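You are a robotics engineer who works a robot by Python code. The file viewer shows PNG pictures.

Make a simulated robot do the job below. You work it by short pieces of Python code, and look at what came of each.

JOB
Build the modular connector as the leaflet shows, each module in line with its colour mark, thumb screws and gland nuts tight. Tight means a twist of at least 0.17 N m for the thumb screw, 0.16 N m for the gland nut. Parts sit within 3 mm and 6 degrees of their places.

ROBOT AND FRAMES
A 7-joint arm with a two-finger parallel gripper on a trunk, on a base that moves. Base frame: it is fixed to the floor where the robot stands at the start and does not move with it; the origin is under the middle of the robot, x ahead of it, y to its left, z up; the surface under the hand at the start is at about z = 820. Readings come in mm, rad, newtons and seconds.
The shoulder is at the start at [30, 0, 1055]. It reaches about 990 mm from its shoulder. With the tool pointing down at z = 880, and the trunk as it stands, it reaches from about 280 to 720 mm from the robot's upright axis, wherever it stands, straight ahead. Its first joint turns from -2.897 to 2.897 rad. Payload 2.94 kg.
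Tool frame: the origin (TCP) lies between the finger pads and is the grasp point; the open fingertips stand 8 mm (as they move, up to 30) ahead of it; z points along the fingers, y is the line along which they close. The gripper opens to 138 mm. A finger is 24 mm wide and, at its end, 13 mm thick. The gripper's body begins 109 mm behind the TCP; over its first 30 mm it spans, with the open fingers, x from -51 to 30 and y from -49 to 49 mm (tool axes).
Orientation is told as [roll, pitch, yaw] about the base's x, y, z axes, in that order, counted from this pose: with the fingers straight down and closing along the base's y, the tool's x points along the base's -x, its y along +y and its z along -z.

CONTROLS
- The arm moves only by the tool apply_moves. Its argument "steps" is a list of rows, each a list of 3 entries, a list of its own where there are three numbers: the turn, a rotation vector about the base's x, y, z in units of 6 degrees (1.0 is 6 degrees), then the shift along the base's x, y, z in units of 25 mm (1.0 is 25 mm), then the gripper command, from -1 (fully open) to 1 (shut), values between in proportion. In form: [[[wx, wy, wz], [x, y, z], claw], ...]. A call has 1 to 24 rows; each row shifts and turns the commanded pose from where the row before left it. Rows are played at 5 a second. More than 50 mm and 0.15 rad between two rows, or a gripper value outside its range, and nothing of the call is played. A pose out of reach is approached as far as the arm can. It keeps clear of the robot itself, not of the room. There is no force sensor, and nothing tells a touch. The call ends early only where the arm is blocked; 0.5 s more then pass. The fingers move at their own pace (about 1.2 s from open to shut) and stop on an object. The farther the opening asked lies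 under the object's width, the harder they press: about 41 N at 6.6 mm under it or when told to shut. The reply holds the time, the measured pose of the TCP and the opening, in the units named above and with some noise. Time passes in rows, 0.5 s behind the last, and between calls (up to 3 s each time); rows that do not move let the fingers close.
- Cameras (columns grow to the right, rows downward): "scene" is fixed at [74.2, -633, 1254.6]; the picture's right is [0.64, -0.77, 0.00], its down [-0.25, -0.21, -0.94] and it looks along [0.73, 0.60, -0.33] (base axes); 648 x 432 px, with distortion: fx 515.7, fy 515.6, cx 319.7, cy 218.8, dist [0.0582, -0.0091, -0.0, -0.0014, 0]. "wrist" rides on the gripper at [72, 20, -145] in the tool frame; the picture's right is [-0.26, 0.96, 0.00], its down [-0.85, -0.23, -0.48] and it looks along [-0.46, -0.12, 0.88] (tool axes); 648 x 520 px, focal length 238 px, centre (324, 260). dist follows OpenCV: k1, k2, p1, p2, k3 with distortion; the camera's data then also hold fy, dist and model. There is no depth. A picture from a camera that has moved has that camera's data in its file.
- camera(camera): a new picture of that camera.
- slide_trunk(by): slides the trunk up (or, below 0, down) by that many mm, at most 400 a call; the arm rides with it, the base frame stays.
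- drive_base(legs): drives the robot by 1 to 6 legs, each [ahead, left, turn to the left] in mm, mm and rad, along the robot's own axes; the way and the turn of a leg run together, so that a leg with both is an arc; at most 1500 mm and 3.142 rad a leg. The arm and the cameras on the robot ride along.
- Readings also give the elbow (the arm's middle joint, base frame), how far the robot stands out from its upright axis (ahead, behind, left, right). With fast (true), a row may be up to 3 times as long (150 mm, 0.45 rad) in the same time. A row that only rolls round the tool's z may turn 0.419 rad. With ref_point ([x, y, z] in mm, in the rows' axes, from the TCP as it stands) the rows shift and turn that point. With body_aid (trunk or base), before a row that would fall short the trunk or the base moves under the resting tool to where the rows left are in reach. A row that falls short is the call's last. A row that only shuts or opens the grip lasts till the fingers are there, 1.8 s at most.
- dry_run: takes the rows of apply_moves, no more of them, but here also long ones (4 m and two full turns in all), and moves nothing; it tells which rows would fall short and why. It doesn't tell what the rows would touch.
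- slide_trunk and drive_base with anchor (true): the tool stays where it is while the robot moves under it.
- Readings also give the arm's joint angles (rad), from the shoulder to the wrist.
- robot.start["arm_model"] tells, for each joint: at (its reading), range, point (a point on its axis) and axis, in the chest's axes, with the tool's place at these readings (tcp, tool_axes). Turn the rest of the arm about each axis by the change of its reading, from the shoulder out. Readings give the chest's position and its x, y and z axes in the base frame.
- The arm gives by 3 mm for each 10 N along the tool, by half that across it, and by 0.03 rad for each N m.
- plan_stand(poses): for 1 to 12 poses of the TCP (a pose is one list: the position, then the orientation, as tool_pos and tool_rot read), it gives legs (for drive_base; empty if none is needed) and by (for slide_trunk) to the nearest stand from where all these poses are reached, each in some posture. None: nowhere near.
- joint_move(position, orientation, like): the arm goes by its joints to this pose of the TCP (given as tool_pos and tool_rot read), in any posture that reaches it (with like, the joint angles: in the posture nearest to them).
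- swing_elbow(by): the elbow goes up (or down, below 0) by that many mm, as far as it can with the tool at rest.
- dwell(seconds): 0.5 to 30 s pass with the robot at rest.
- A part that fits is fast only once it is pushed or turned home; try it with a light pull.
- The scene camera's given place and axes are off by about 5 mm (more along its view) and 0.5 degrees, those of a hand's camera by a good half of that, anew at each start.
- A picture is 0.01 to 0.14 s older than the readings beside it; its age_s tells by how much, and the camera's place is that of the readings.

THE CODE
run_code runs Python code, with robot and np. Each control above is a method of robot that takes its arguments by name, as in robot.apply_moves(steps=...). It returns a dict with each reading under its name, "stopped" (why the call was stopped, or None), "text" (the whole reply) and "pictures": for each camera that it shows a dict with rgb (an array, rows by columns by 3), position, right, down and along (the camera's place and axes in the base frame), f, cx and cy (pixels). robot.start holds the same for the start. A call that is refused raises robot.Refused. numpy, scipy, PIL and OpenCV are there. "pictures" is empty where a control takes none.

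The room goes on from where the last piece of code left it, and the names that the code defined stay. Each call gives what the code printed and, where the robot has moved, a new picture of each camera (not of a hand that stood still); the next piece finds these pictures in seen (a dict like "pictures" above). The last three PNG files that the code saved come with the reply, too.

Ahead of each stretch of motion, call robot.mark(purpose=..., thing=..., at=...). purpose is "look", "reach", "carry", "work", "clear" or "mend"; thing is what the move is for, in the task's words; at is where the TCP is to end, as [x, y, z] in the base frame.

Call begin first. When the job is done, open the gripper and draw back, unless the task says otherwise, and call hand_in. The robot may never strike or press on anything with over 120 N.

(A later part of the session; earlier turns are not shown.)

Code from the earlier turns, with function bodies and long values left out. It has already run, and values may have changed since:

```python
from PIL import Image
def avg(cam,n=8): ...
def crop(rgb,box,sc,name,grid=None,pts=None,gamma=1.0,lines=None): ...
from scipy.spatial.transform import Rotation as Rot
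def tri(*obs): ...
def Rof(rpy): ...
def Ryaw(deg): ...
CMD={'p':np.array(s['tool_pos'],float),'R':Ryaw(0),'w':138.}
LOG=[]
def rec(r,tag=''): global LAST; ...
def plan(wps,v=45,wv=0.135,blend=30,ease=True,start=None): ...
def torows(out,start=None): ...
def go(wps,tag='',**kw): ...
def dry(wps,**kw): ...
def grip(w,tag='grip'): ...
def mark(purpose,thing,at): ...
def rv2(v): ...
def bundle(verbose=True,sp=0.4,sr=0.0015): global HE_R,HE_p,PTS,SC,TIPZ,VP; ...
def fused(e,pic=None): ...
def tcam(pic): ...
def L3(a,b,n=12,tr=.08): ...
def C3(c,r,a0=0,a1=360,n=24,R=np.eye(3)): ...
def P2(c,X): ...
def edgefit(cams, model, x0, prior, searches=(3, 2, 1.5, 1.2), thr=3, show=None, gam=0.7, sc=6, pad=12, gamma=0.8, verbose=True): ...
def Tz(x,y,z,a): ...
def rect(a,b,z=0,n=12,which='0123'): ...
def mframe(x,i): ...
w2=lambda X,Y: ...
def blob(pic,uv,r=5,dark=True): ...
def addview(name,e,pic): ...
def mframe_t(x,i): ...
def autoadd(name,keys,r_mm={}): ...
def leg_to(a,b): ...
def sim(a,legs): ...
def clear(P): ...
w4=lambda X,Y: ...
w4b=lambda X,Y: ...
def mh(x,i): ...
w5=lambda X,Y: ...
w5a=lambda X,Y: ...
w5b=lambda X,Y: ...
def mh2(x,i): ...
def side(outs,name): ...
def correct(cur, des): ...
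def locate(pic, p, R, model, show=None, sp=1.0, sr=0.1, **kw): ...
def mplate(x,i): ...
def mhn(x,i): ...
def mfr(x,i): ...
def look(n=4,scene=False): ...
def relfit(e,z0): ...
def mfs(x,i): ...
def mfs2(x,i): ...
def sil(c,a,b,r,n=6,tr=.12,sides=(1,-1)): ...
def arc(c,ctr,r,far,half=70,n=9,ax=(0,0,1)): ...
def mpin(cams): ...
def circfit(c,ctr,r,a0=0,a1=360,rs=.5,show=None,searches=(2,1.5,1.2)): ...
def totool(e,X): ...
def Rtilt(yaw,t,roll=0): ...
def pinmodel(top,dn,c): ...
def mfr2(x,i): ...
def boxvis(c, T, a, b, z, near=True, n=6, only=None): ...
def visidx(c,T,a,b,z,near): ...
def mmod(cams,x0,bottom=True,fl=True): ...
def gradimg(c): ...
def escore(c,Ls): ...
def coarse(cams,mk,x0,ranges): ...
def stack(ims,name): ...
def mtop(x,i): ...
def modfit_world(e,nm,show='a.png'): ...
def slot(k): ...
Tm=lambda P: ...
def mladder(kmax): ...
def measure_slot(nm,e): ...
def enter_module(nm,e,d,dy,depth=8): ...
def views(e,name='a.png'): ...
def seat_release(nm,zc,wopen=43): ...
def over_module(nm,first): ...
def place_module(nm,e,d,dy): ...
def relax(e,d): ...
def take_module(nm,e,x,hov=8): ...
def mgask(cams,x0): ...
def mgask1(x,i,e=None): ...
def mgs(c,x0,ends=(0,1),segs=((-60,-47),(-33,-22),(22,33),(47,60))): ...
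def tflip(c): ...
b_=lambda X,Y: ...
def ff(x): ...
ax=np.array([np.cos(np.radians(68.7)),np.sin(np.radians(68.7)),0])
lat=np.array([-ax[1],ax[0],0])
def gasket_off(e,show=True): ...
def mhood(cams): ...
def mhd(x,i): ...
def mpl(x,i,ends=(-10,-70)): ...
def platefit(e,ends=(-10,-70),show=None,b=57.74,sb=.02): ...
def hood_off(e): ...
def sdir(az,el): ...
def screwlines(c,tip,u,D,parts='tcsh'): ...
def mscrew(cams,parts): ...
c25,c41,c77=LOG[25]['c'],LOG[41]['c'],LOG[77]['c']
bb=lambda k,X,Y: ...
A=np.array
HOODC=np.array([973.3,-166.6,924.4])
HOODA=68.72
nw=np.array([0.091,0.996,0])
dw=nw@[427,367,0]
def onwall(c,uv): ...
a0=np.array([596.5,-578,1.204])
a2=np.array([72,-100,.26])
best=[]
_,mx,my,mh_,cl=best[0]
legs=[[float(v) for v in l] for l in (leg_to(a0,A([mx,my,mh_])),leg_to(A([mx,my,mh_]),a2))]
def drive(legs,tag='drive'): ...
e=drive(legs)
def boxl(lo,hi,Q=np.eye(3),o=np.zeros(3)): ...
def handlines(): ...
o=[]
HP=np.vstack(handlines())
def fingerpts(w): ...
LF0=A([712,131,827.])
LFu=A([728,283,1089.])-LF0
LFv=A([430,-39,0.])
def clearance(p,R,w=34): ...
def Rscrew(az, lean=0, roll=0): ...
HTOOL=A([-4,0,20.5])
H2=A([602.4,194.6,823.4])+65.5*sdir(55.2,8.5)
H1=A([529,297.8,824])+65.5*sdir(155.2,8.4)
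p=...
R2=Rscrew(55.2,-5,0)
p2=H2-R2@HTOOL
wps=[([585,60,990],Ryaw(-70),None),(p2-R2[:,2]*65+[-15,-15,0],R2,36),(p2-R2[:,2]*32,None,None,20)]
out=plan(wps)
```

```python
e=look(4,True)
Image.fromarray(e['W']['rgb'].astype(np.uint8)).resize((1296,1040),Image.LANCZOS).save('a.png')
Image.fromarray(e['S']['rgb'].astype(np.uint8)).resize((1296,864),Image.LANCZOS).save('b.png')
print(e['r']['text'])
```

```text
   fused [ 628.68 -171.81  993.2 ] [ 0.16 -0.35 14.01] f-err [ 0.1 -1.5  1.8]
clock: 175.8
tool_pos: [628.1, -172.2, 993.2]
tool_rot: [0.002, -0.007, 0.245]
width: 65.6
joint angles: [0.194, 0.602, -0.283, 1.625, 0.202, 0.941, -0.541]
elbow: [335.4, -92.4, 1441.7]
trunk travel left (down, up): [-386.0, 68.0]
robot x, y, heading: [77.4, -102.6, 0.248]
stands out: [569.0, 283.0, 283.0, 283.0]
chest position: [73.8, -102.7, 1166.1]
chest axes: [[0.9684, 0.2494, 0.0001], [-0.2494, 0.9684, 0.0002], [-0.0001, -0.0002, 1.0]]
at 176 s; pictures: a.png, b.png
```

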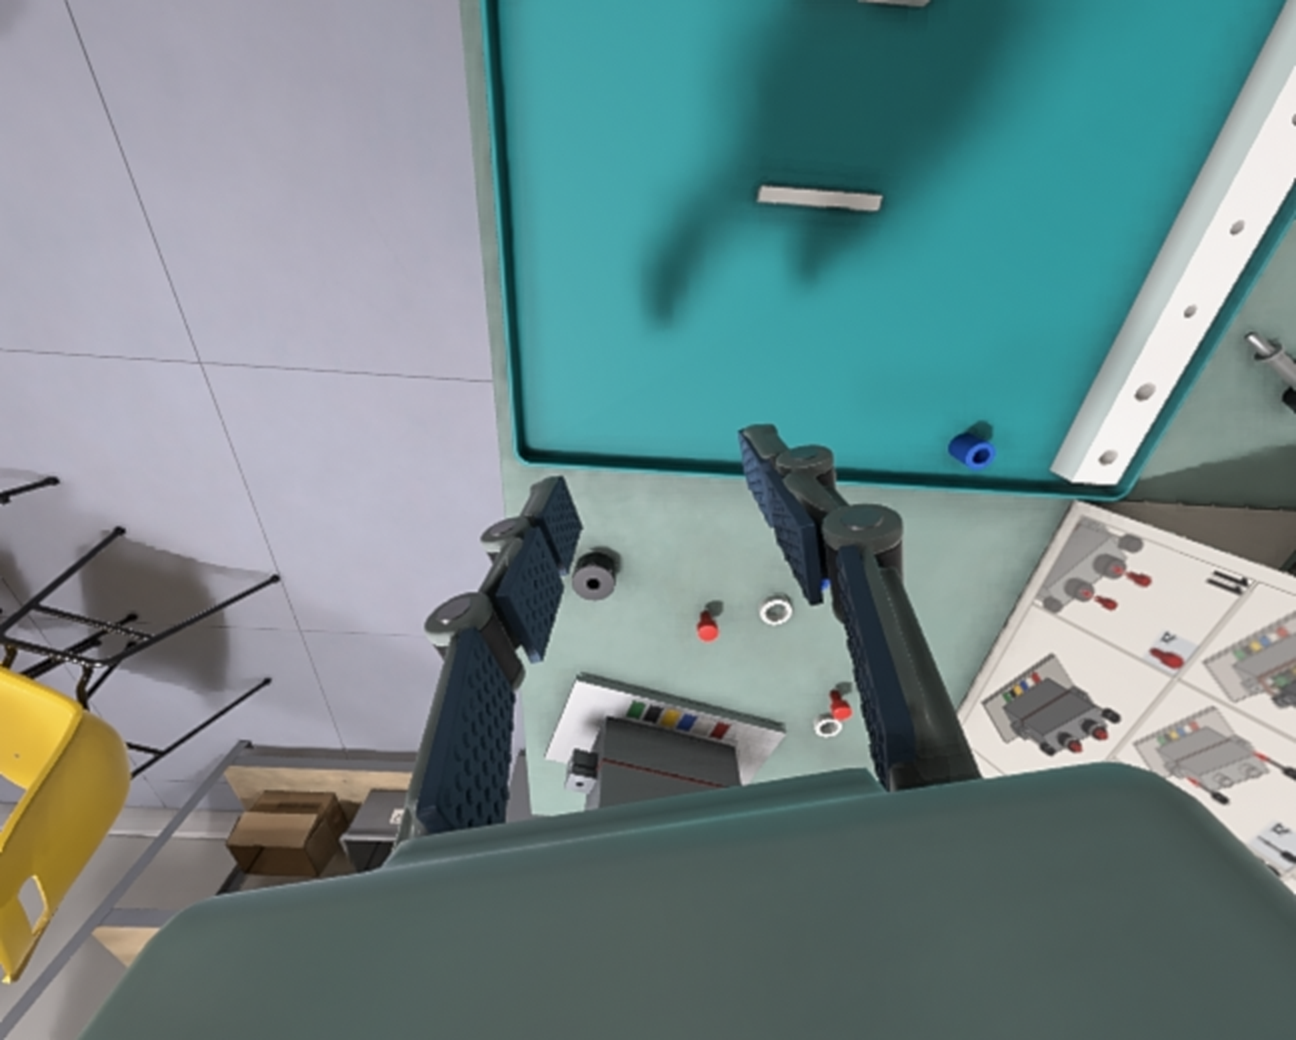

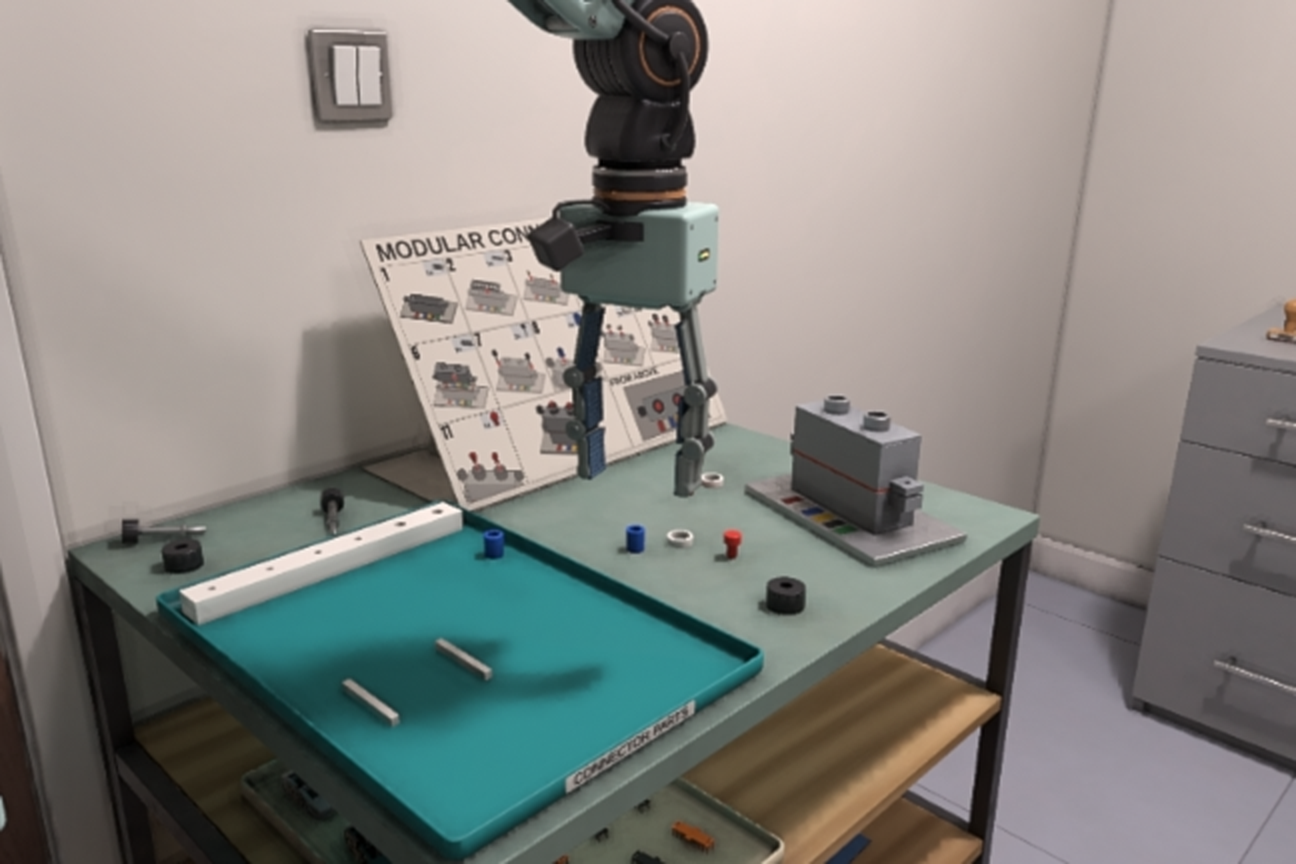

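```python
print(HTOOL,H2,H1,E1,E2)
R2=Rscrew(55.2,-5,0); p2=H2-R2@HTOOL
u2=R2.T@sdir(55.2,8.5); print('u tool',u2,p2)
def Rins(u,phi):
    # hand pose with the screw axis u (tool frame) upright, fingers pointing along azimuth phi
    Rb=Rtilt(phi,90); v=Rb@u
    ax_=np.cross(v,[0,0,1]); s=np.linalg.norm(ax_)
    return rv2(ax_/s*np.arctan2(s,v[2]))@Rb
def longrows(poses):
    return torows([(A(p,float),R,w) for p,R,w in poses])
for phi in(-15,-5,10):
    Ri=Rins(u2,phi); pi_=A([E2[0],E2[1],950.5])-Ri@HTOOL
    print(phi,Ri[:,2],Ri[:,0],pi_)
    wps=[(p2,R2,22),(p2+[-20,-30,90],R2,22),(A([680,20,1010]),Rtilt(-60,35),22),(pi_+[-40,0,40],Ri,22),(pi_,Ri,22),(pi_+[0,0,-17],Ri,22)]
    print(robot.dry_run(steps=longrows([([585,60,990],Ryaw(-70),40)]+wps))['text'])
print(robot.start['arm_model'])
```

```text
Traceback (most recent call last):
  File "code92", line 1, in <module>
    print(HTOOL,H2,H1,E1,E2)
                      ^^
NameError: name 'E1' is not defined
at 176 s; pictures: none, as the robot has not moved
```

```python
print(HOODC,HOODA,ax,lat)
E1=A(HOODC[:2])-78.3*A(ax[:2]); E2=A(HOODC[:2])+78.3*A(ax[:2])
print(HTOOL,H2,H1,E1,E2)
R2=Rscrew(55.2,-5,0); p2=H2-R2@HTOOL
u2=R2.T@sdir(55.2,8.5); print('u tool',u2,p2)
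def Rins(u,phi):
    # hand pose with the screw axis u (tool frame) upright, fingers pointing along azimuth phi
    Rb=Rtilt(phi,90); v=Rb@u
    ax_=np.cross(v,[0,0,1]); s=np.linalg.norm(ax_)
    return rv2(ax_/s*np.arctan2(s,v[2]))@Rb
def longrows(poses):
    return torows([(A(p,float),R,w) for p,R,w in poses])
for phi in(-15,-5,10):
    Ri=Rins(u2,phi); pi_=A([E2[0],E2[1],950.5])-Ri@HTOOL
    print(phi,Ri[:,2],Ri[:,0],pi_)
    wps=[(p2,R2,22),(p2+[-20,-30,90],R2,22),(A([680,20,1010]),Rtilt(-60,35),22),(pi_+[-40,0,40],Ri,22),(pi_,Ri,22),(pi_+[0,0,-17],Ri,22)]
    print(robot.dry_run(steps=longrows([([585,60,990],Ryaw(-70),40)]+wps))['text'])
print(robot.start['arm_model'])
```

```text
[ 973.3 -166.6  924.4] 68.72 [0.36 0.93 0.  ] [-0.93  0.36  0.  ]
[-4.   0.  20.5] [639.37 247.79 833.08] [470.18 324.98 833.57] [ 944.86 -239.55] [1001.74  -93.65]
u tool [ 1.    0.   -0.06] [640.63 249.6  853.85]
-15 [-0.96  0.26 -0.06] [-0.06  0.02  1.  ] [1021.27  -98.88  955.74]
would fall short: row 5, 6, 7 (row 5: the arm is stretched; short by 232.0 mm and 1.571 rad; no clear posture reaches the last pose from here; with body_aid the robot looks for a place from which the rows are in reach)
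-5 [-0.99  0.09 -0.06] [-0.06  0.01  1.  ] [1021.88  -95.41  955.74]
would fall short: row 5, 6, 7 (row 5: the arm is stretched; short by 234.0 mm and 1.623 rad; no clear posture reaches the last pose from here; with body_aid the robot looks for a place from which the rows are in reach)
10 [-0.98 -0.17 -0.06] [-0.06 -0.01  1.  ] [1021.65  -90.14  955.74]
would fall short: row 5, 6, 7 (row 5: the arm is stretched; short by 236.0 mm and 1.693 rad; no clear posture reaches the last pose from here; with body_aid the robot looks for a place from which the rows are in reach)
{'at': [-0.1576, 0.02688, -0.21171, 1.73433, 0.00576, 1.38073, -0.05515], 'range': [[-2.86234, 2.86234], [-1.46608, 2.05949], [-2.56563, 2.56563], [0.03491, 2.56563], [-2.86234, 2.86234], [-2.00713, 2.00713], [-3.00197, 3.00197]], 'point': [[30.0, 0.0, -140.0], [30.0, 0.0, 0.0], [32.9, 0.5, 108.0], [73.7, -0.3, 359.0], [190.0, -6.6, 371.4], [423.4, -19.5, 326.5], [423.4, -19.5, 256.5]], 'axis': [[0.0, 0.0, -1.0], [-0.1569, 0.9876, 0.0], [0.0266, 0.0042, 0.9996], [0.0541, 0.9985, -0.0057], [0.9805, -0.0542, -0.1888], [0.0552, 0.9985, 0.0001], [0.0001, 0.0001, -1.0]], 'slides': [False, False, False, False, False, False, False], 'tcp': [423.4, -19.4, 54.5], 'tool_axes': [[-1.0, 0.0002, -0.0001], [0.0002, 1.0, 0.0001], [0.0001, 0.0001, -1.0]]}
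at 176 s; pictures: scene, wrist
```

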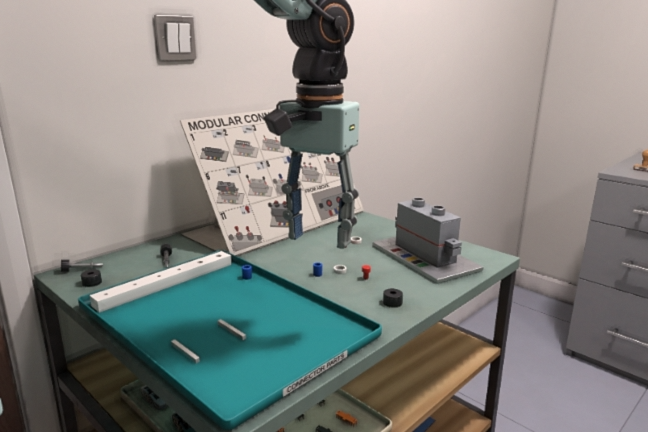

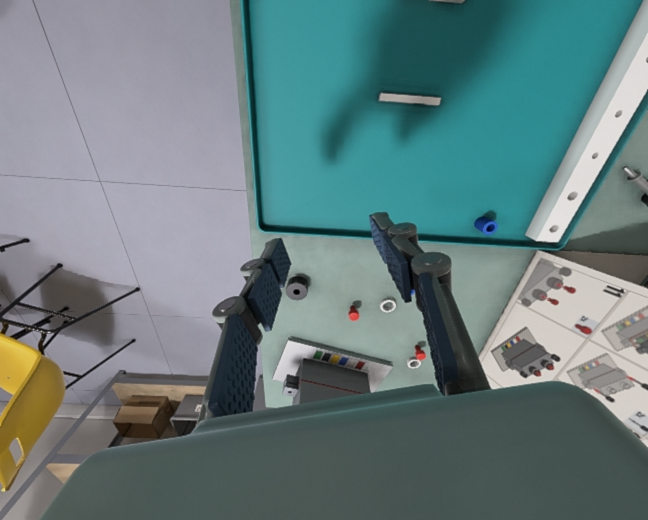

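```python
AM=robot.start['arm_model']
QA=A(AM['at']);QP=A(AM['point']);QX=A(AM['axis']);QX=QX/np.linalg.norm(QX,axis=1)[:,None];QR=A(AM['range'])
def fk(q,r=None,full=False):
    r=r or LAST['r']; Cp=A(r['chest position']);CR=A(r['chest axes']).T
    R=np.eye(3);t=np.zeros(3);pts=[];axs=[]
    for i in range(7):
        pts.append(R@QP[i]+t);axs.append(R@QX[i])
        Q=rv2(QX[i]*(q[i]-QA[i])); t=R@(QP[i]-Q@QP[i])+t; R=R@Q
    p=CR@(R@A(AM['tcp'])+t)+Cp; Rt=CR@R@A(AM['tool_axes']).T
    if full: return p,Rt,A(pts)@CR.T+Cp,A(axs)@CR.T
    return p,Rt
def ikstep(q,p,R,r=None,it=30,qn=None):
    q=A(q,float).copy()
    for k in range(it):
        pp,RR,pts,axs=fk(q,r,True)
        er=np.r_[(p-pp)/300,Rot.from_matrix(R@RR.T).as_rotvec()]
        J=np.vstack([np.cross(axs,pp-pts).T/300,axs.T])
        if np.abs(er).max()<1e-4: break
        q=np.clip(q+J.T@np.linalg.solve(J@J.T+1e-4*np.eye(6),er),QR[:,0],QR[:,1])
    return q,np.abs(er).max()
def follow(out,q=None,r=None,pr=True):
    q=A(LAST['r']['joint angles']) if q is None else q; Q=[]
    for p,R,w in out:
        q,er=ikstep(q,p,R,r); Q.append(np.r_[q,er])
    Q=A(Q)
    if pr: print(Q.round(2))
    return Q
print(fk(LAST['r']['joint angles'])[0],LAST['p'])
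def Rins(u,phi):
    Rb=Rtilt(phi-180,-90); v=Rb@u
    ax_=np.cross(v,[0,0,1]); s=np.linalg.norm(ax_)
    return rv2(ax_/s*np.arctan2(s,v[2]))@Rb
wpa=[([585,60,990],Ryaw(-70),None),(p2-R2[:,2]*65+[-15,-15,0],R2,36),(p2-R2[:,2]*32,None,None,20),(p2,None,None,20)]
o1=plan(wpa); Q=follow(o1,pr=False); print(Q[-1]); qg=Q[-1,:7]
for phi in(-35,-20,10,25):
    Ri=Rins(u2,phi); pi_=A([E2[0],E2[1],950.5])-Ri@HTOOL
    print(phi,Ri[:,2],Ri[:,0],pi_)
    wps=[(p2+[-20,-30,90],R2,22),(pi_+[-60,0,60],Ri,22),(pi_,Ri,22),(pi_+[0,0,-17],Ri,22)]
    o=plan(wps,start=dict(p=p2,R=R2,w=22)); Q=follow(o,qg,pr=False); print(Q[::3].round(2))
    print(robot.dry_run(steps=longrows([([585,60,990],Ryaw(-70),40),(p2,R2,22)]+wps))['text'])
```

```text
[ 626.56 -171.64  993.66] [ 628.1 -172.2  993.2]
[-0.65  1.13 -0.63  1.24  0.77  0.93  2.31  0.  ]
-35 [ 0.82 -0.57 -0.06] [ 0.05 -0.04  1.  ] [985.18 -82.05 955.74]
[[-0.65  1.09 -0.64  1.27  0.76  0.93  2.3   0.  ]
 [-0.72  0.88 -0.73  1.5   0.74  0.85  2.28  0.  ]
 [-0.72  0.82 -0.76  1.69  0.88  0.44  2.29  0.  ]
 [-0.55  0.78 -0.56  1.77  1.07 -0.04  2.23  0.  ]
 [-0.33  0.86 -0.33  1.69  1.   -0.49  2.45  0.  ]
 [-0.28  1.08 -0.35  1.43  1.16 -0.74  2.57  0.  ]
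 [-0.14  1.43 -0.32  0.83  1.41 -0.87  2.4   0.  ]]
every row is in reach
-20 [ 0.94 -0.34 -0.06] [ 0.06 -0.02  1.  ] [982.74 -86.73 955.74]
[[-0.65  1.09 -0.64  1.27  0.76  0.93  2.3   0.  ]
 [-0.7   0.87 -0.72  1.5   0.75  0.85  2.25  0.  ]
 [-0.62  0.77 -0.66  1.72  0.97  0.4   2.12  0.  ]
 [ 0.2   0.71  0.32  1.81  0.98 -0.38  1.85  0.  ]
 [ 0.35  0.88  0.45  1.76  0.59 -0.77  2.27  0.  ]
 [ 0.36  1.1   0.44  1.51  0.48 -1.06  2.47  0.  ]
 [ 0.28  1.44  0.41  0.98  0.45 -0.97  2.46  0.  ]]
every row is in reach
10 [ 0.98  0.17 -0.06] [0.06 0.01 1.  ] [981.83 -97.16 955.74]
[[-0.65  1.09 -0.64  1.27  0.76  0.93  2.3   0.  ]
 [-0.66  0.85 -0.69  1.52  0.77  0.83  2.19  0.  ]
 [-0.34  0.7  -0.43  1.74  1.19  0.39  1.68  0.  ]
 [ 0.    0.73 -0.2   1.8   2.36  0.45  0.49  0.  ]
 [ 0.08  0.94 -0.29  1.68  2.72  0.84  0.37  0.  ]
 [ 0.23  1.23 -0.17  1.27  2.86  0.92  0.32  0.  ]]
every row is in reach
25 [ 0.9   0.42 -0.06] [0.06 0.03 1.  ] [ 983.42 -102.19  955.74]
[[-0.65  1.1  -0.64  1.27  0.76  0.93  2.3   0.  ]
 [-0.65  0.86 -0.68  1.5   0.77  0.86  2.17  0.  ]
 [-0.28  0.71 -0.41  1.71  1.19  0.49  1.6   0.  ]
 [ 0.15  0.76 -0.12  1.73  1.96  0.54  0.72  0.  ]
 [ 0.32  0.97 -0.12  1.54  2.28  0.89  0.5   0.  ]
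 [ 0.41  1.31 -0.07  1.07  2.36  0.95  0.57  0.  ]]
every row is in reach
at 176 s; pictures: scene, wrist
```

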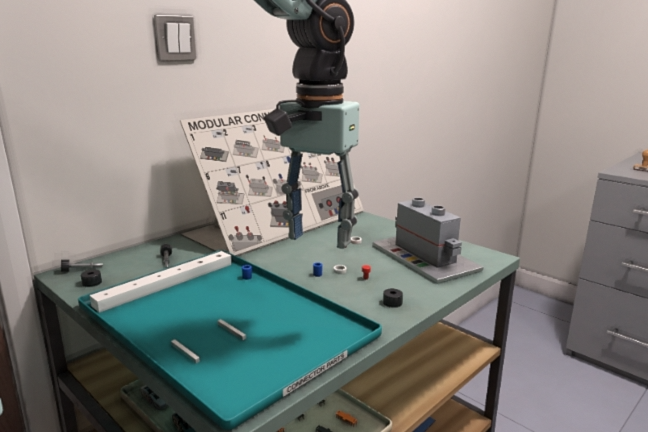

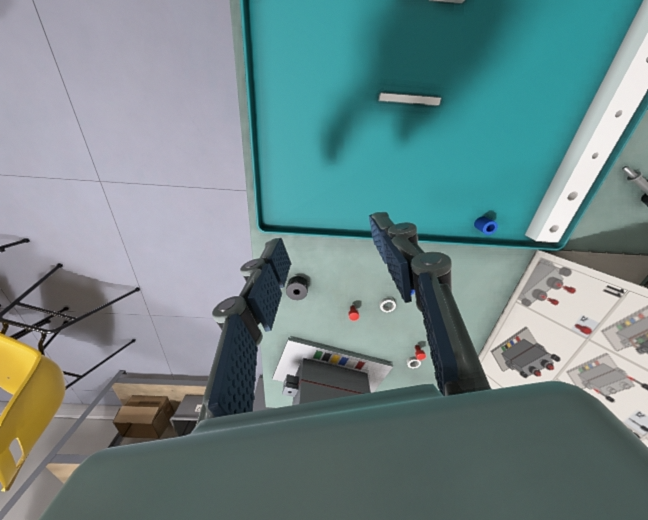

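```python
mark('reach','thumb screw',p2)
wps=[([585,60,990],Ryaw(-70),None),(p2-R2[:,2]*65+[-15,-15,0],R2,36),(p2-R2[:,2]*32,None,None,20)]
o=plan(wps); print(len(o),A([clearance(p,R,w) for p,R,w in o]).min(0))
e=go(wps,'above s2'); e=look(4,True)
c=e['c']; tip=A([602.4,194.6,823.4]); u=sdir(55.2,8.5)
U=P2(c,A([tip,tip+u*65.5,tip+u*72])); print(U)
lo=U.min(0)-60;hi=U.max(0)+60
side([crop(c,(lo[0],lo[1],hi[0],hi[1]),5,None,10,pts=U,gamma=.7)],'a.png')
```

```text
22 [ 26. 999.  20.  34.]
[85] above s2 t=180.8 pos=[639.1 243.8 888.4] rpy=[   0.2    4.7 -125. ] w=36.2 err=[ 0.1 -3.5  2.7] rerr(mrad)=[-7. -0. -4.] q=[-0.66  1.06 -0.65  1.26  0.73  0.97  2.32] 
   fused [639.11 245.26 887.55] [   0.24    4.72 -124.93] f-err [ 0.1 -2.   1.8]
[[342.69 286.4 ]
 [326.04 229.72]
 [324.09 223.07]]
at 181 s; pictures: scene, wrist, a.png
```

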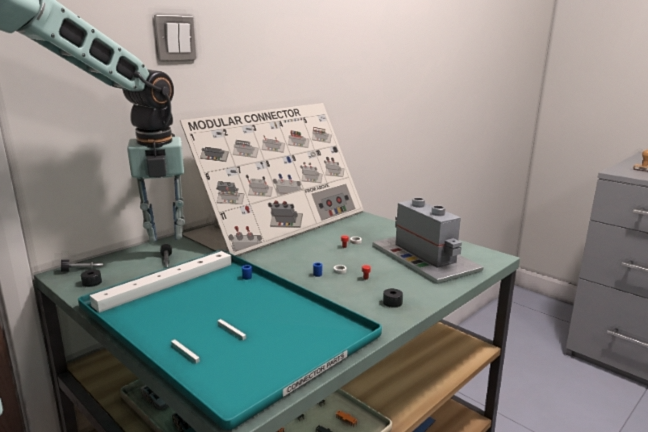

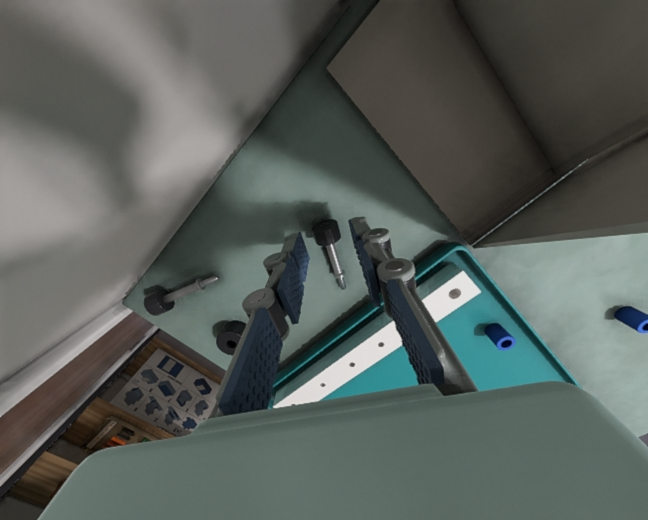

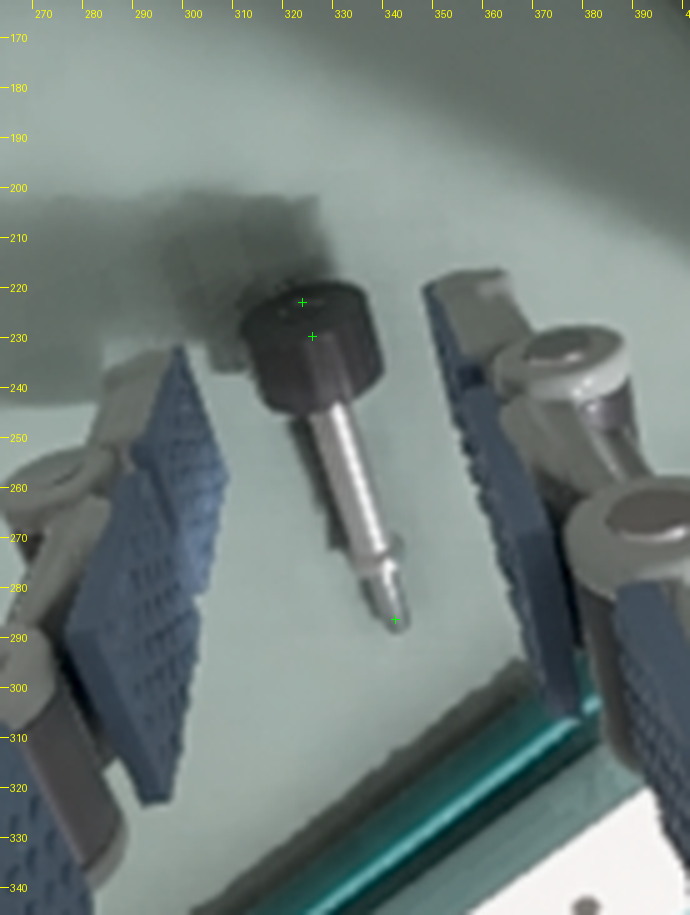

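```python
eS2=e
x0=[602.4,194.6,824.2,55.2,8.3, 2.9,19.5,6,4,59,72,11.8]
xs=edgefit([e['c'],e['S']],mscrew([e['c'],e['S']],['tesh','sh']),x0,[3,3,1,3,1.,.3,1,.5,.5,1.5,1.5,.7],show='a.png',sc=8)
print('head',xs[:3]+sdir(xs[3],xs[4])*(xs[9]+xs[10])/2, totool(e,xs[:3]+sdir(xs[3],xs[4])*(xs[9]+xs[10])/2))
x0=[529,297.8,824,155.2,8.3, 2.9,19.5,6,4,59,72,11.8]
xs1=edgefit([e['c'],e['S']],mscrew([e['c'],e['S']],['tesh','sh']),x0,[3,3,1,3,1.,.3,1,.5,.5,1.5,1.5,.7],show='b.png',sc=8)
print('head1',xs1[:3]+sdir(xs1[3],xs1[4])*(xs1[9]+xs1[10])/2)
crop(e['c'],(100,130,300,380),5,'c.png',10,gamma=.6)
```

```text
fit [599.96 194.42 823.97  54.01   8.18   3.24  19.5    6.     3.18  58.3   72.07  11.28] sd [0.33 0.37 0.68 0.14 0.58 0.11 1.   0.5  0.08 0.61 0.52 0.09] rms px 0.31
head [637.88 246.62 833.25] [-4.06 -2.02 54.14]
fit [528.19 299.04 824.02 152.7    9.04   2.36  19.49   6.     4.06  56.78  70.43  10.88] sd [0.33 0.14 0.36 0.19 0.43 0.1  1.   0.5  0.11 0.3  0.31 0.11] rms px 0.26
head1 [472.36 327.84 834.02]
at 181 s; pictures: a.png, b.png, c.png
```

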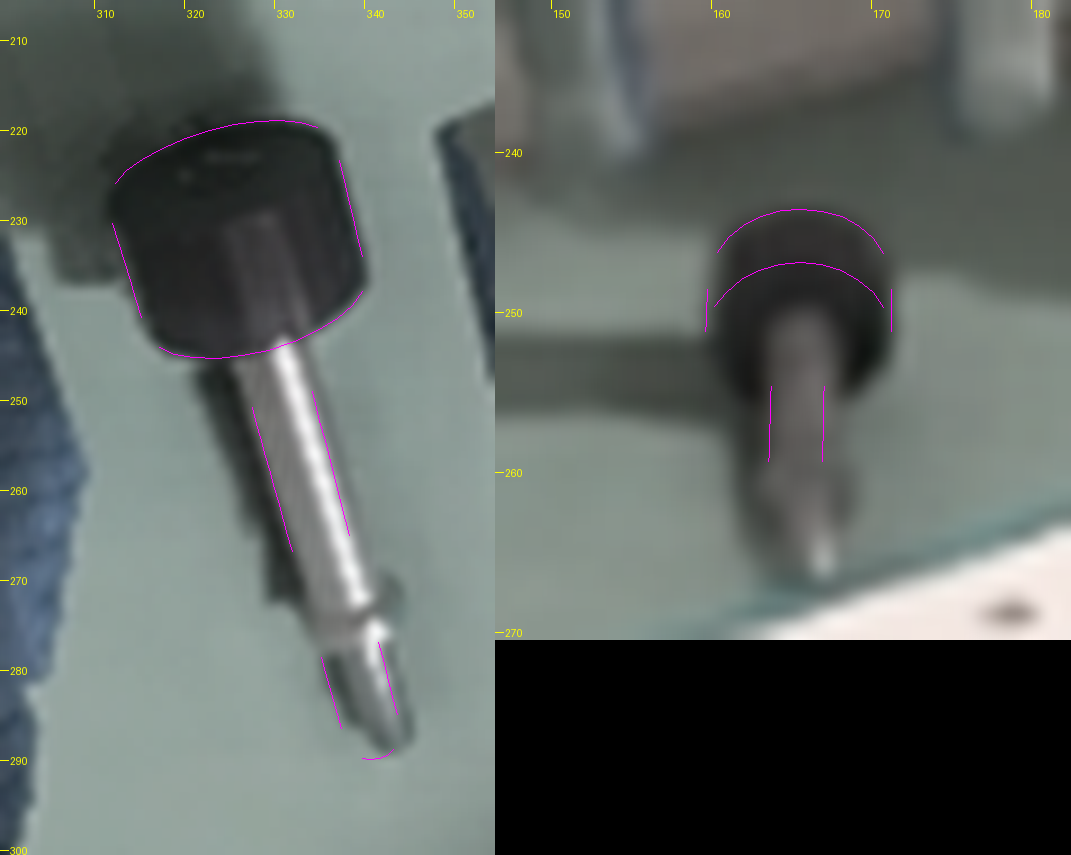

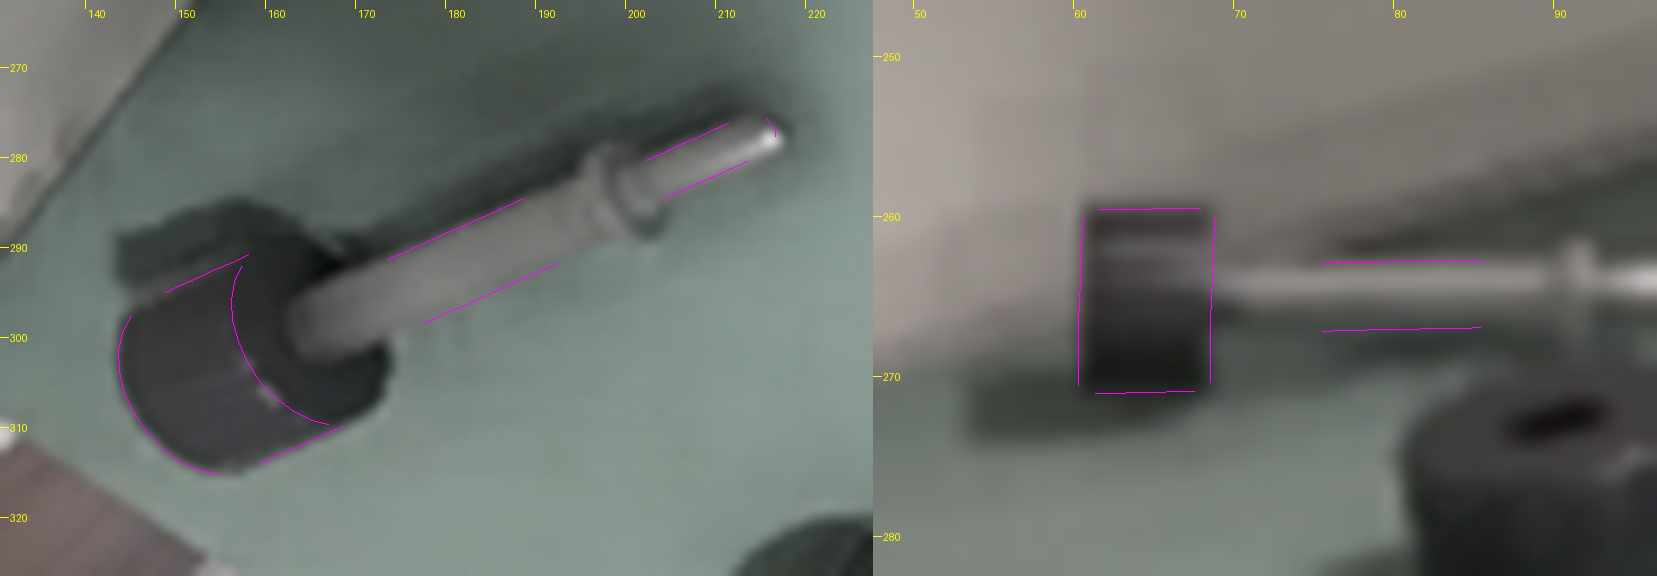

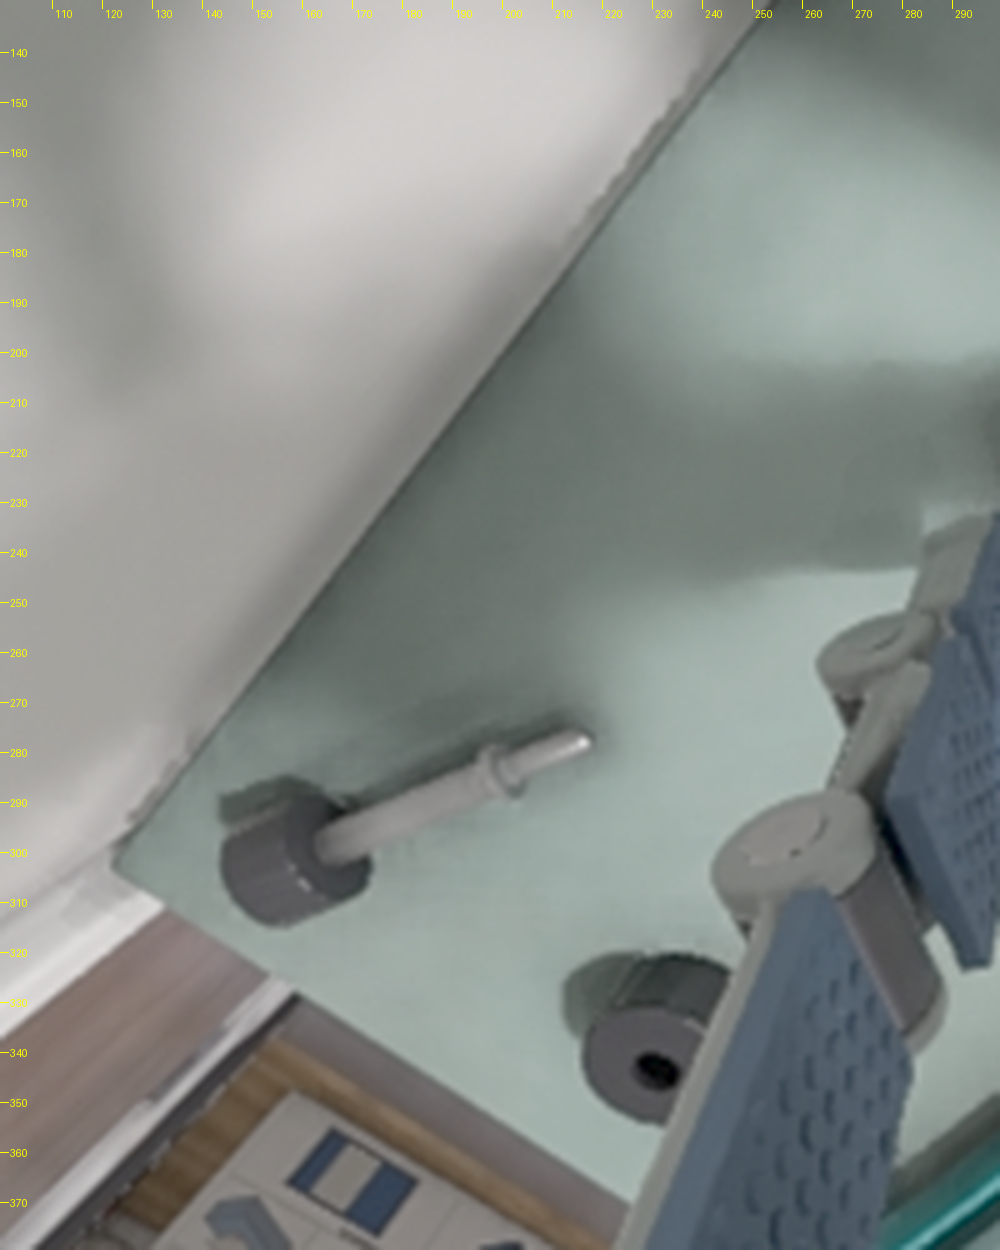

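```python
H2=xs[:3]+sdir(xs[3],xs[4])*(xs[9]+xs[10])/2
p2=H2-R2@HTOOL
pc,Rc=correct((e['fp'],e['fR']),(p2,R2)); print(pc-p2)
mark('reach','thumb screw',p2)
e=go([(pc-R2[:,2]*12,Rc,None,15),(pc,None,None,10)],'at s2'); e=look(4,True)
c=e['c']
x0=np.r_[H2-sdir(55.2,8.2)*65.2,55.2,8.2,xs[5:]]; x0[8]=4;x0[5]=2.5
xs_=edgefit([c],mscrew([c],['h']),x0,[2,2,.3,.3,.3,.1,.1,.1,.1,.3,.3,.3],show='b.png',sc=8)
Hh=xs_[:3]+sdir(xs_[3],xs_[4])*(xs_[9]+xs_[10])/2; print(Hh,totool(e,Hh))
crop(c,(280,200,390,330),7,'a.png',10,gamma=.7)
```

```text
[-0.08  2.05 -1.81]
[86] at s2 t=182.2 pos=[639.2 247.8 855.3] rpy=[  -0.4    4.8 -125. ] w=36.2 err=[ 0.1 -2.7  3.1] rerr(mrad)=[-5.  7. -6.] q=[-0.64  1.12 -0.61  1.24  0.75  0.93  2.31] 
   fused [639.41 249.47 853.7 ] [  -0.36    4.87 -124.98] f-err [ 0.4 -1.   1.5]
fit [601.14 194.39 823.96  55.25   8.23   2.5   19.5    6.     4.    58.12  72.27  11.27] sd [0.34 0.32 0.3  0.29 0.29 0.1  0.1  0.1  0.1  0.29 0.29 0.09] rms px 0.22
[637.92 247.41 833.29] [-4.26  0.08 20.12]
at 182 s; pictures: scene, wrist, b.png, a.png
```

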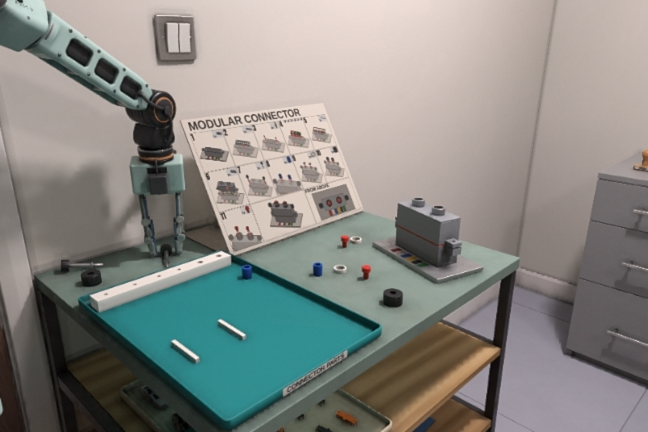

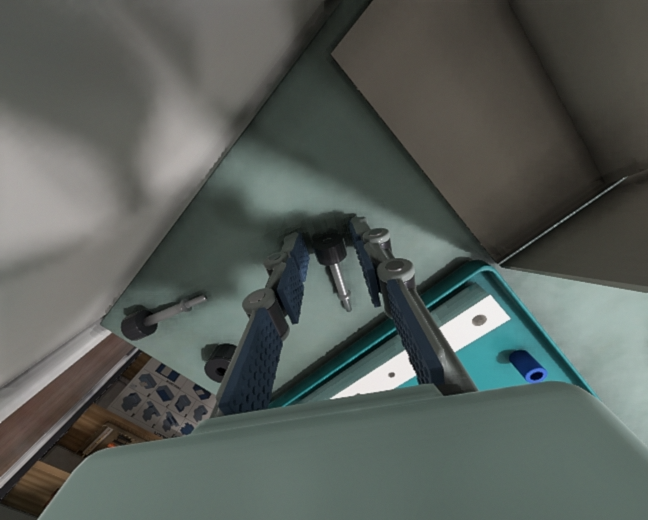

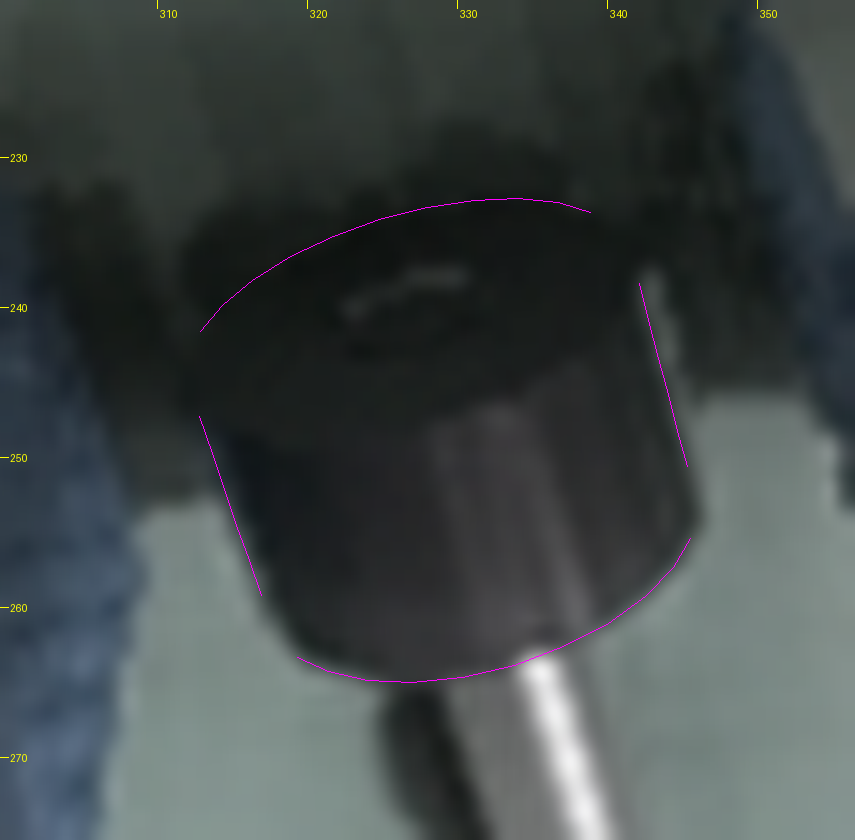

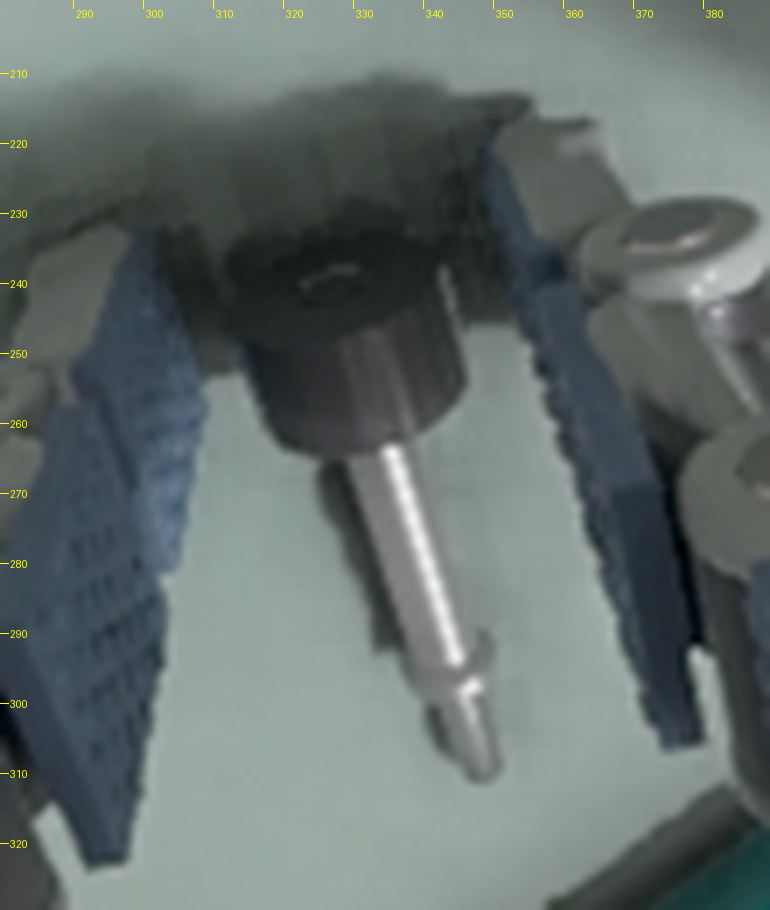

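```python
eS2b=e
e=grip(12,'grip s2'); e=look(4,True)
crop(e['c'],(280,200,390,330),7,'a.png',10,gamma=.7)
print(e['r']['text'])
```

```text
[87] grip s2 t=183.0 pos=[639.2 247.8 855.3] rpy=[  -0.4    4.8 -125. ] w=22.9 err=[ 0.1 -2.7  3.1] rerr(mrad)=[-5.  7. -6.] q=[-0.64  1.12 -0.61  1.24  0.75  0.93  2.31] 
   fused [639.41 249.43 853.7 ] [  -0.37    4.87 -124.98] f-err [ 0.4 -1.   1.5]
clock: 183.0
tool_pos: [639.2, 247.8, 855.3]
tool_rot: [-0.007, 0.084, -2.182]
width: 22.9
joint angles: [-0.641, 1.119, -0.613, 1.243, 0.752, 0.927, 2.313]
elbow: [329.7, 155.2, 1299.5]
joints allow a turn about the tool's z of: [0.873, -6.283]
trunk travel left (down, up): [-386.0, 68.0]
robot x, y, heading: [77.4, -102.3, 0.248]
stands out: [714.0, 283.0, 283.0, 283.0]
chest position: [73.9, -102.3, 1165.7]
chest axes: [[0.9684, 0.2493, 0.0], [-0.2493, 0.9684, 0.0], [0.0, 0.0, 1.0]]
at 183 s; pictures: scene, wrist, a.png
```

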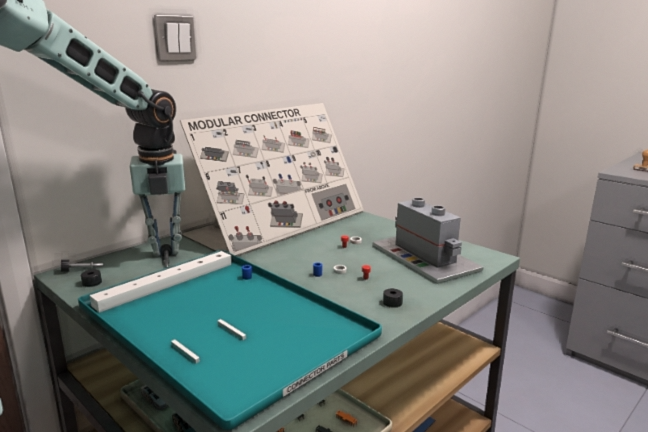

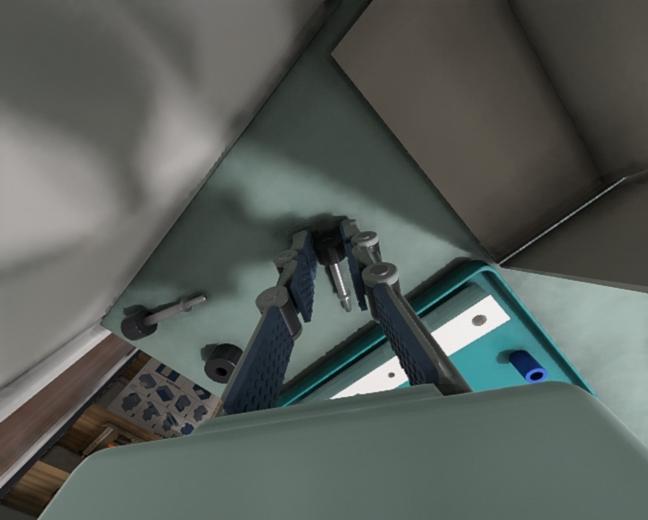

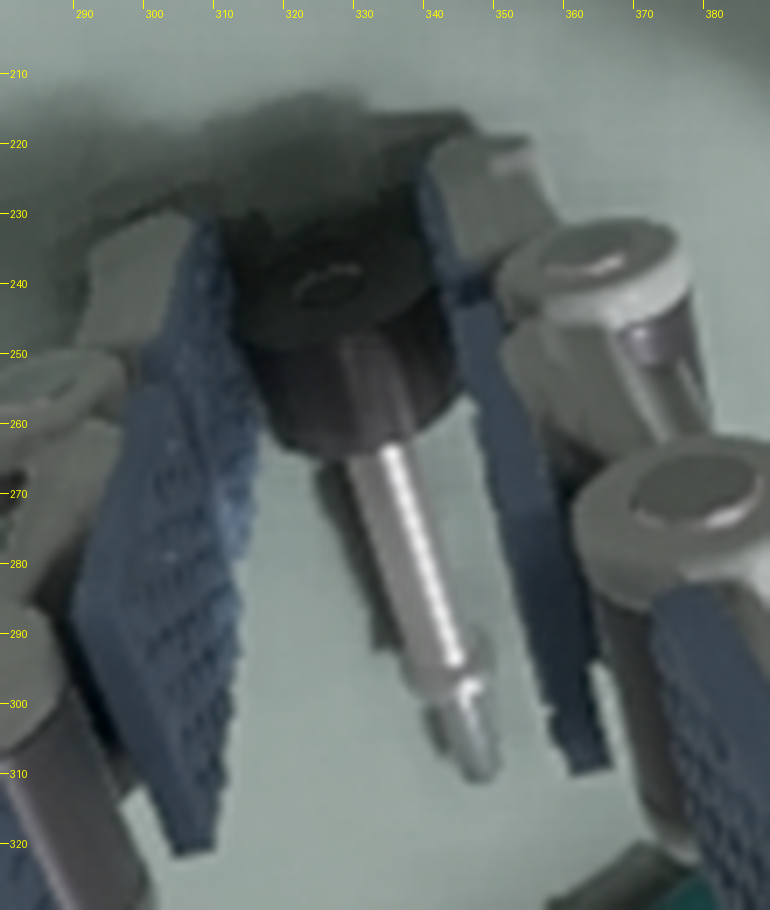

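```python
HT=totool(e,Hh); UT=e['fR'].T@sdir(55.2,8.2); print(HT,UT)
q0=A(e['r']['joint angles'])
PHI=-24
Ri=Rins(UT,PHI); pi_=A([E2[0],E2[1],950.5])-Ri@HT
lift=CMD['p']+[-20,-30,80]
oa=plan([(lift,None,None)]); qa=follow(oa,q0,pr=False)[-1,:7]
pg=pi_+[0,0,14]
pm=pg+[-45,15,22]
qb,er=ikstep([-0.2,1.15,-0.33,1.25,1.05,-0.85,2.45],pm,Ri,it=100); print(qa,qb,er)
def jpath(qa,qb,n,w=None):
    pa,Ra=fk(qa); out=[]
    for s in np.linspace(0,1,n+1)[1:]:
        p,R=fk(qa+(qb-qa)*s); out.append((p,R,w))
    return out
wps=[(lift,None,None)]+jpath(qa,qb,8)+[(pg,Ri,None,25)]
o=plan(wps); print(len(o))
for p,R,w in o: print(p.round(0),R[:,2].round(2),clearance(p,R,23),(p+R@(HT-UT*65.5)).round(0))
Q=follow(o,q0)
print(robot.dry_run(steps=torows(o)[:24])['text'])
```

```text
[-4.24  0.06 20.12] [ 1.   -0.   -0.06]
[-0.69  0.92 -0.67  1.42  0.7   0.96  2.27] [-0.13  1.25 -0.28  1.21  0.96 -0.86  2.78] 9.460850523169029e-05
20
[636. 246. 865.] [ 0.05  0.08 -1.  ] [ 29. 999.  31.  14.] [598. 190. 835.]
[627. 232. 900.] [ 0.05  0.08 -1.  ] [ 43. 999.  21.  49.] [589. 177. 870.]
[633. 221. 924.] [ 0.09  0.09 -0.99] [ 57. 999.  30.  72.] [595. 167. 892.]
[667. 216. 921.] [ 0.18  0.1  -0.98] [ 68. 999.  20.  67.] [628. 166. 884.]
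[705. 211. 914.] [ 0.29  0.12 -0.95] [ 80. 999.   1.  59.] [666. 164. 871.]
[741. 202. 910.] [ 0.4   0.12 -0.91] [ 94. 999.   1.  54.] [704. 160. 862.]
[776. 190. 910.] [ 0.5   0.12 -0.86] [106. 999.   1.  53.] [741. 153. 857.]
[808. 176. 911.] [ 0.59  0.1  -0.8 ] [116. 999.   1.  54.] [775. 143. 854.]
[837. 158. 915.] [ 0.67  0.08 -0.74] [129. 999.   1.  59.] [808. 130. 853.]
[863. 138. 921.] [ 0.75  0.04 -0.66] [144. 999.   1.  66.] [839. 114. 856.]
[886. 114. 928.] [ 0.81 -0.   -0.59] [162. 999.  17.  75.] [867.  95. 860.]
[905.  88. 937.] [ 0.86 -0.05 -0.5 ] [182. 999.  42.  86.] [891.  72. 867.]
[921.  60. 947.] [ 0.9  -0.11 -0.42] [200. 999.  64.  98.] [912.  47. 875.]
[932.  30. 957.] [ 0.93 -0.18 -0.33] [213. 999.  81. 112.] [929.  19. 884.]
[938.  -2. 968.] [ 0.94 -0.25 -0.24] [224. 999.  98. 120.] [942. -11. 895.]
[940. -35. 980.] [ 0.93 -0.32 -0.15] [237. 999. 111. 122.] [951. -43. 907.]
[943. -63. 987.] [ 0.92 -0.39 -0.08] [248. 999. 120. 123.] [959. -71. 916.]
[958. -77. 982.] [ 0.91 -0.41 -0.06] [255. 999. 120. 116.] [977. -85. 911.]
[977. -83. 973.] [ 0.91 -0.41 -0.06] [259. 999. 120. 107.] [995. -91. 902.]
[984. -86. 970.] [ 0.91 -0.41 -0.06] [261. 999. 120. 104.] [1002.  -94.  899.]
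[[-0.65  1.09 -0.62  1.28  0.75  0.92  2.29  0.  ]
 [-0.67  1.   -0.64  1.36  0.73  0.94  2.28  0.  ]
 [-0.68  0.94 -0.67  1.41  0.72  0.92  2.27  0.  ]
 [-0.66  0.96 -0.67  1.4   0.77  0.82  2.29  0.  ]
 [-0.63  0.99 -0.67  1.39  0.82  0.7   2.3   0.  ]
 [-0.61  1.02 -0.67  1.37  0.88  0.57  2.32  0.  ]
 [-0.58  1.05 -0.65  1.36  0.94  0.45  2.32  0.  ]
 [-0.54  1.07 -0.63  1.35  1.01  0.33  2.32  0.  ]
 [-0.49  1.09 -0.58  1.33  1.07  0.19  2.3   0.  ]
 [-0.41  1.09 -0.48  1.32  1.13  0.03  2.25  0.  ]
 [-0.27  1.08 -0.27  1.3   1.08 -0.18  2.21  0.  ]
 [-0.17  1.09 -0.15  1.29  0.97 -0.35  2.3   0.  ]
 [-0.13  1.12 -0.11  1.28  0.89 -0.47  2.41  0.  ]
 [-0.1   1.15 -0.1   1.26  0.86 -0.59  2.5   0.  ]
 [-0.08  1.17 -0.11  1.25  0.85 -0.7   2.58  0.  ]
 [-0.07  1.2  -0.12  1.23  0.85 -0.81  2.65  0.  ]
 [-0.05  1.24 -0.13  1.19  0.87 -0.89  2.7   0.  ]
 [-0.02  1.3  -0.13  1.09  0.89 -0.88  2.68  0.  ]
 [-0.    1.37 -0.13  0.96  0.92 -0.84  2.63  0.  ]
 [ 0.01  1.4  -0.13  0.9   0.93 -0.82  2.6   0.  ]]
every row is in reach
at 183 s; pictures: scene, wrist
```

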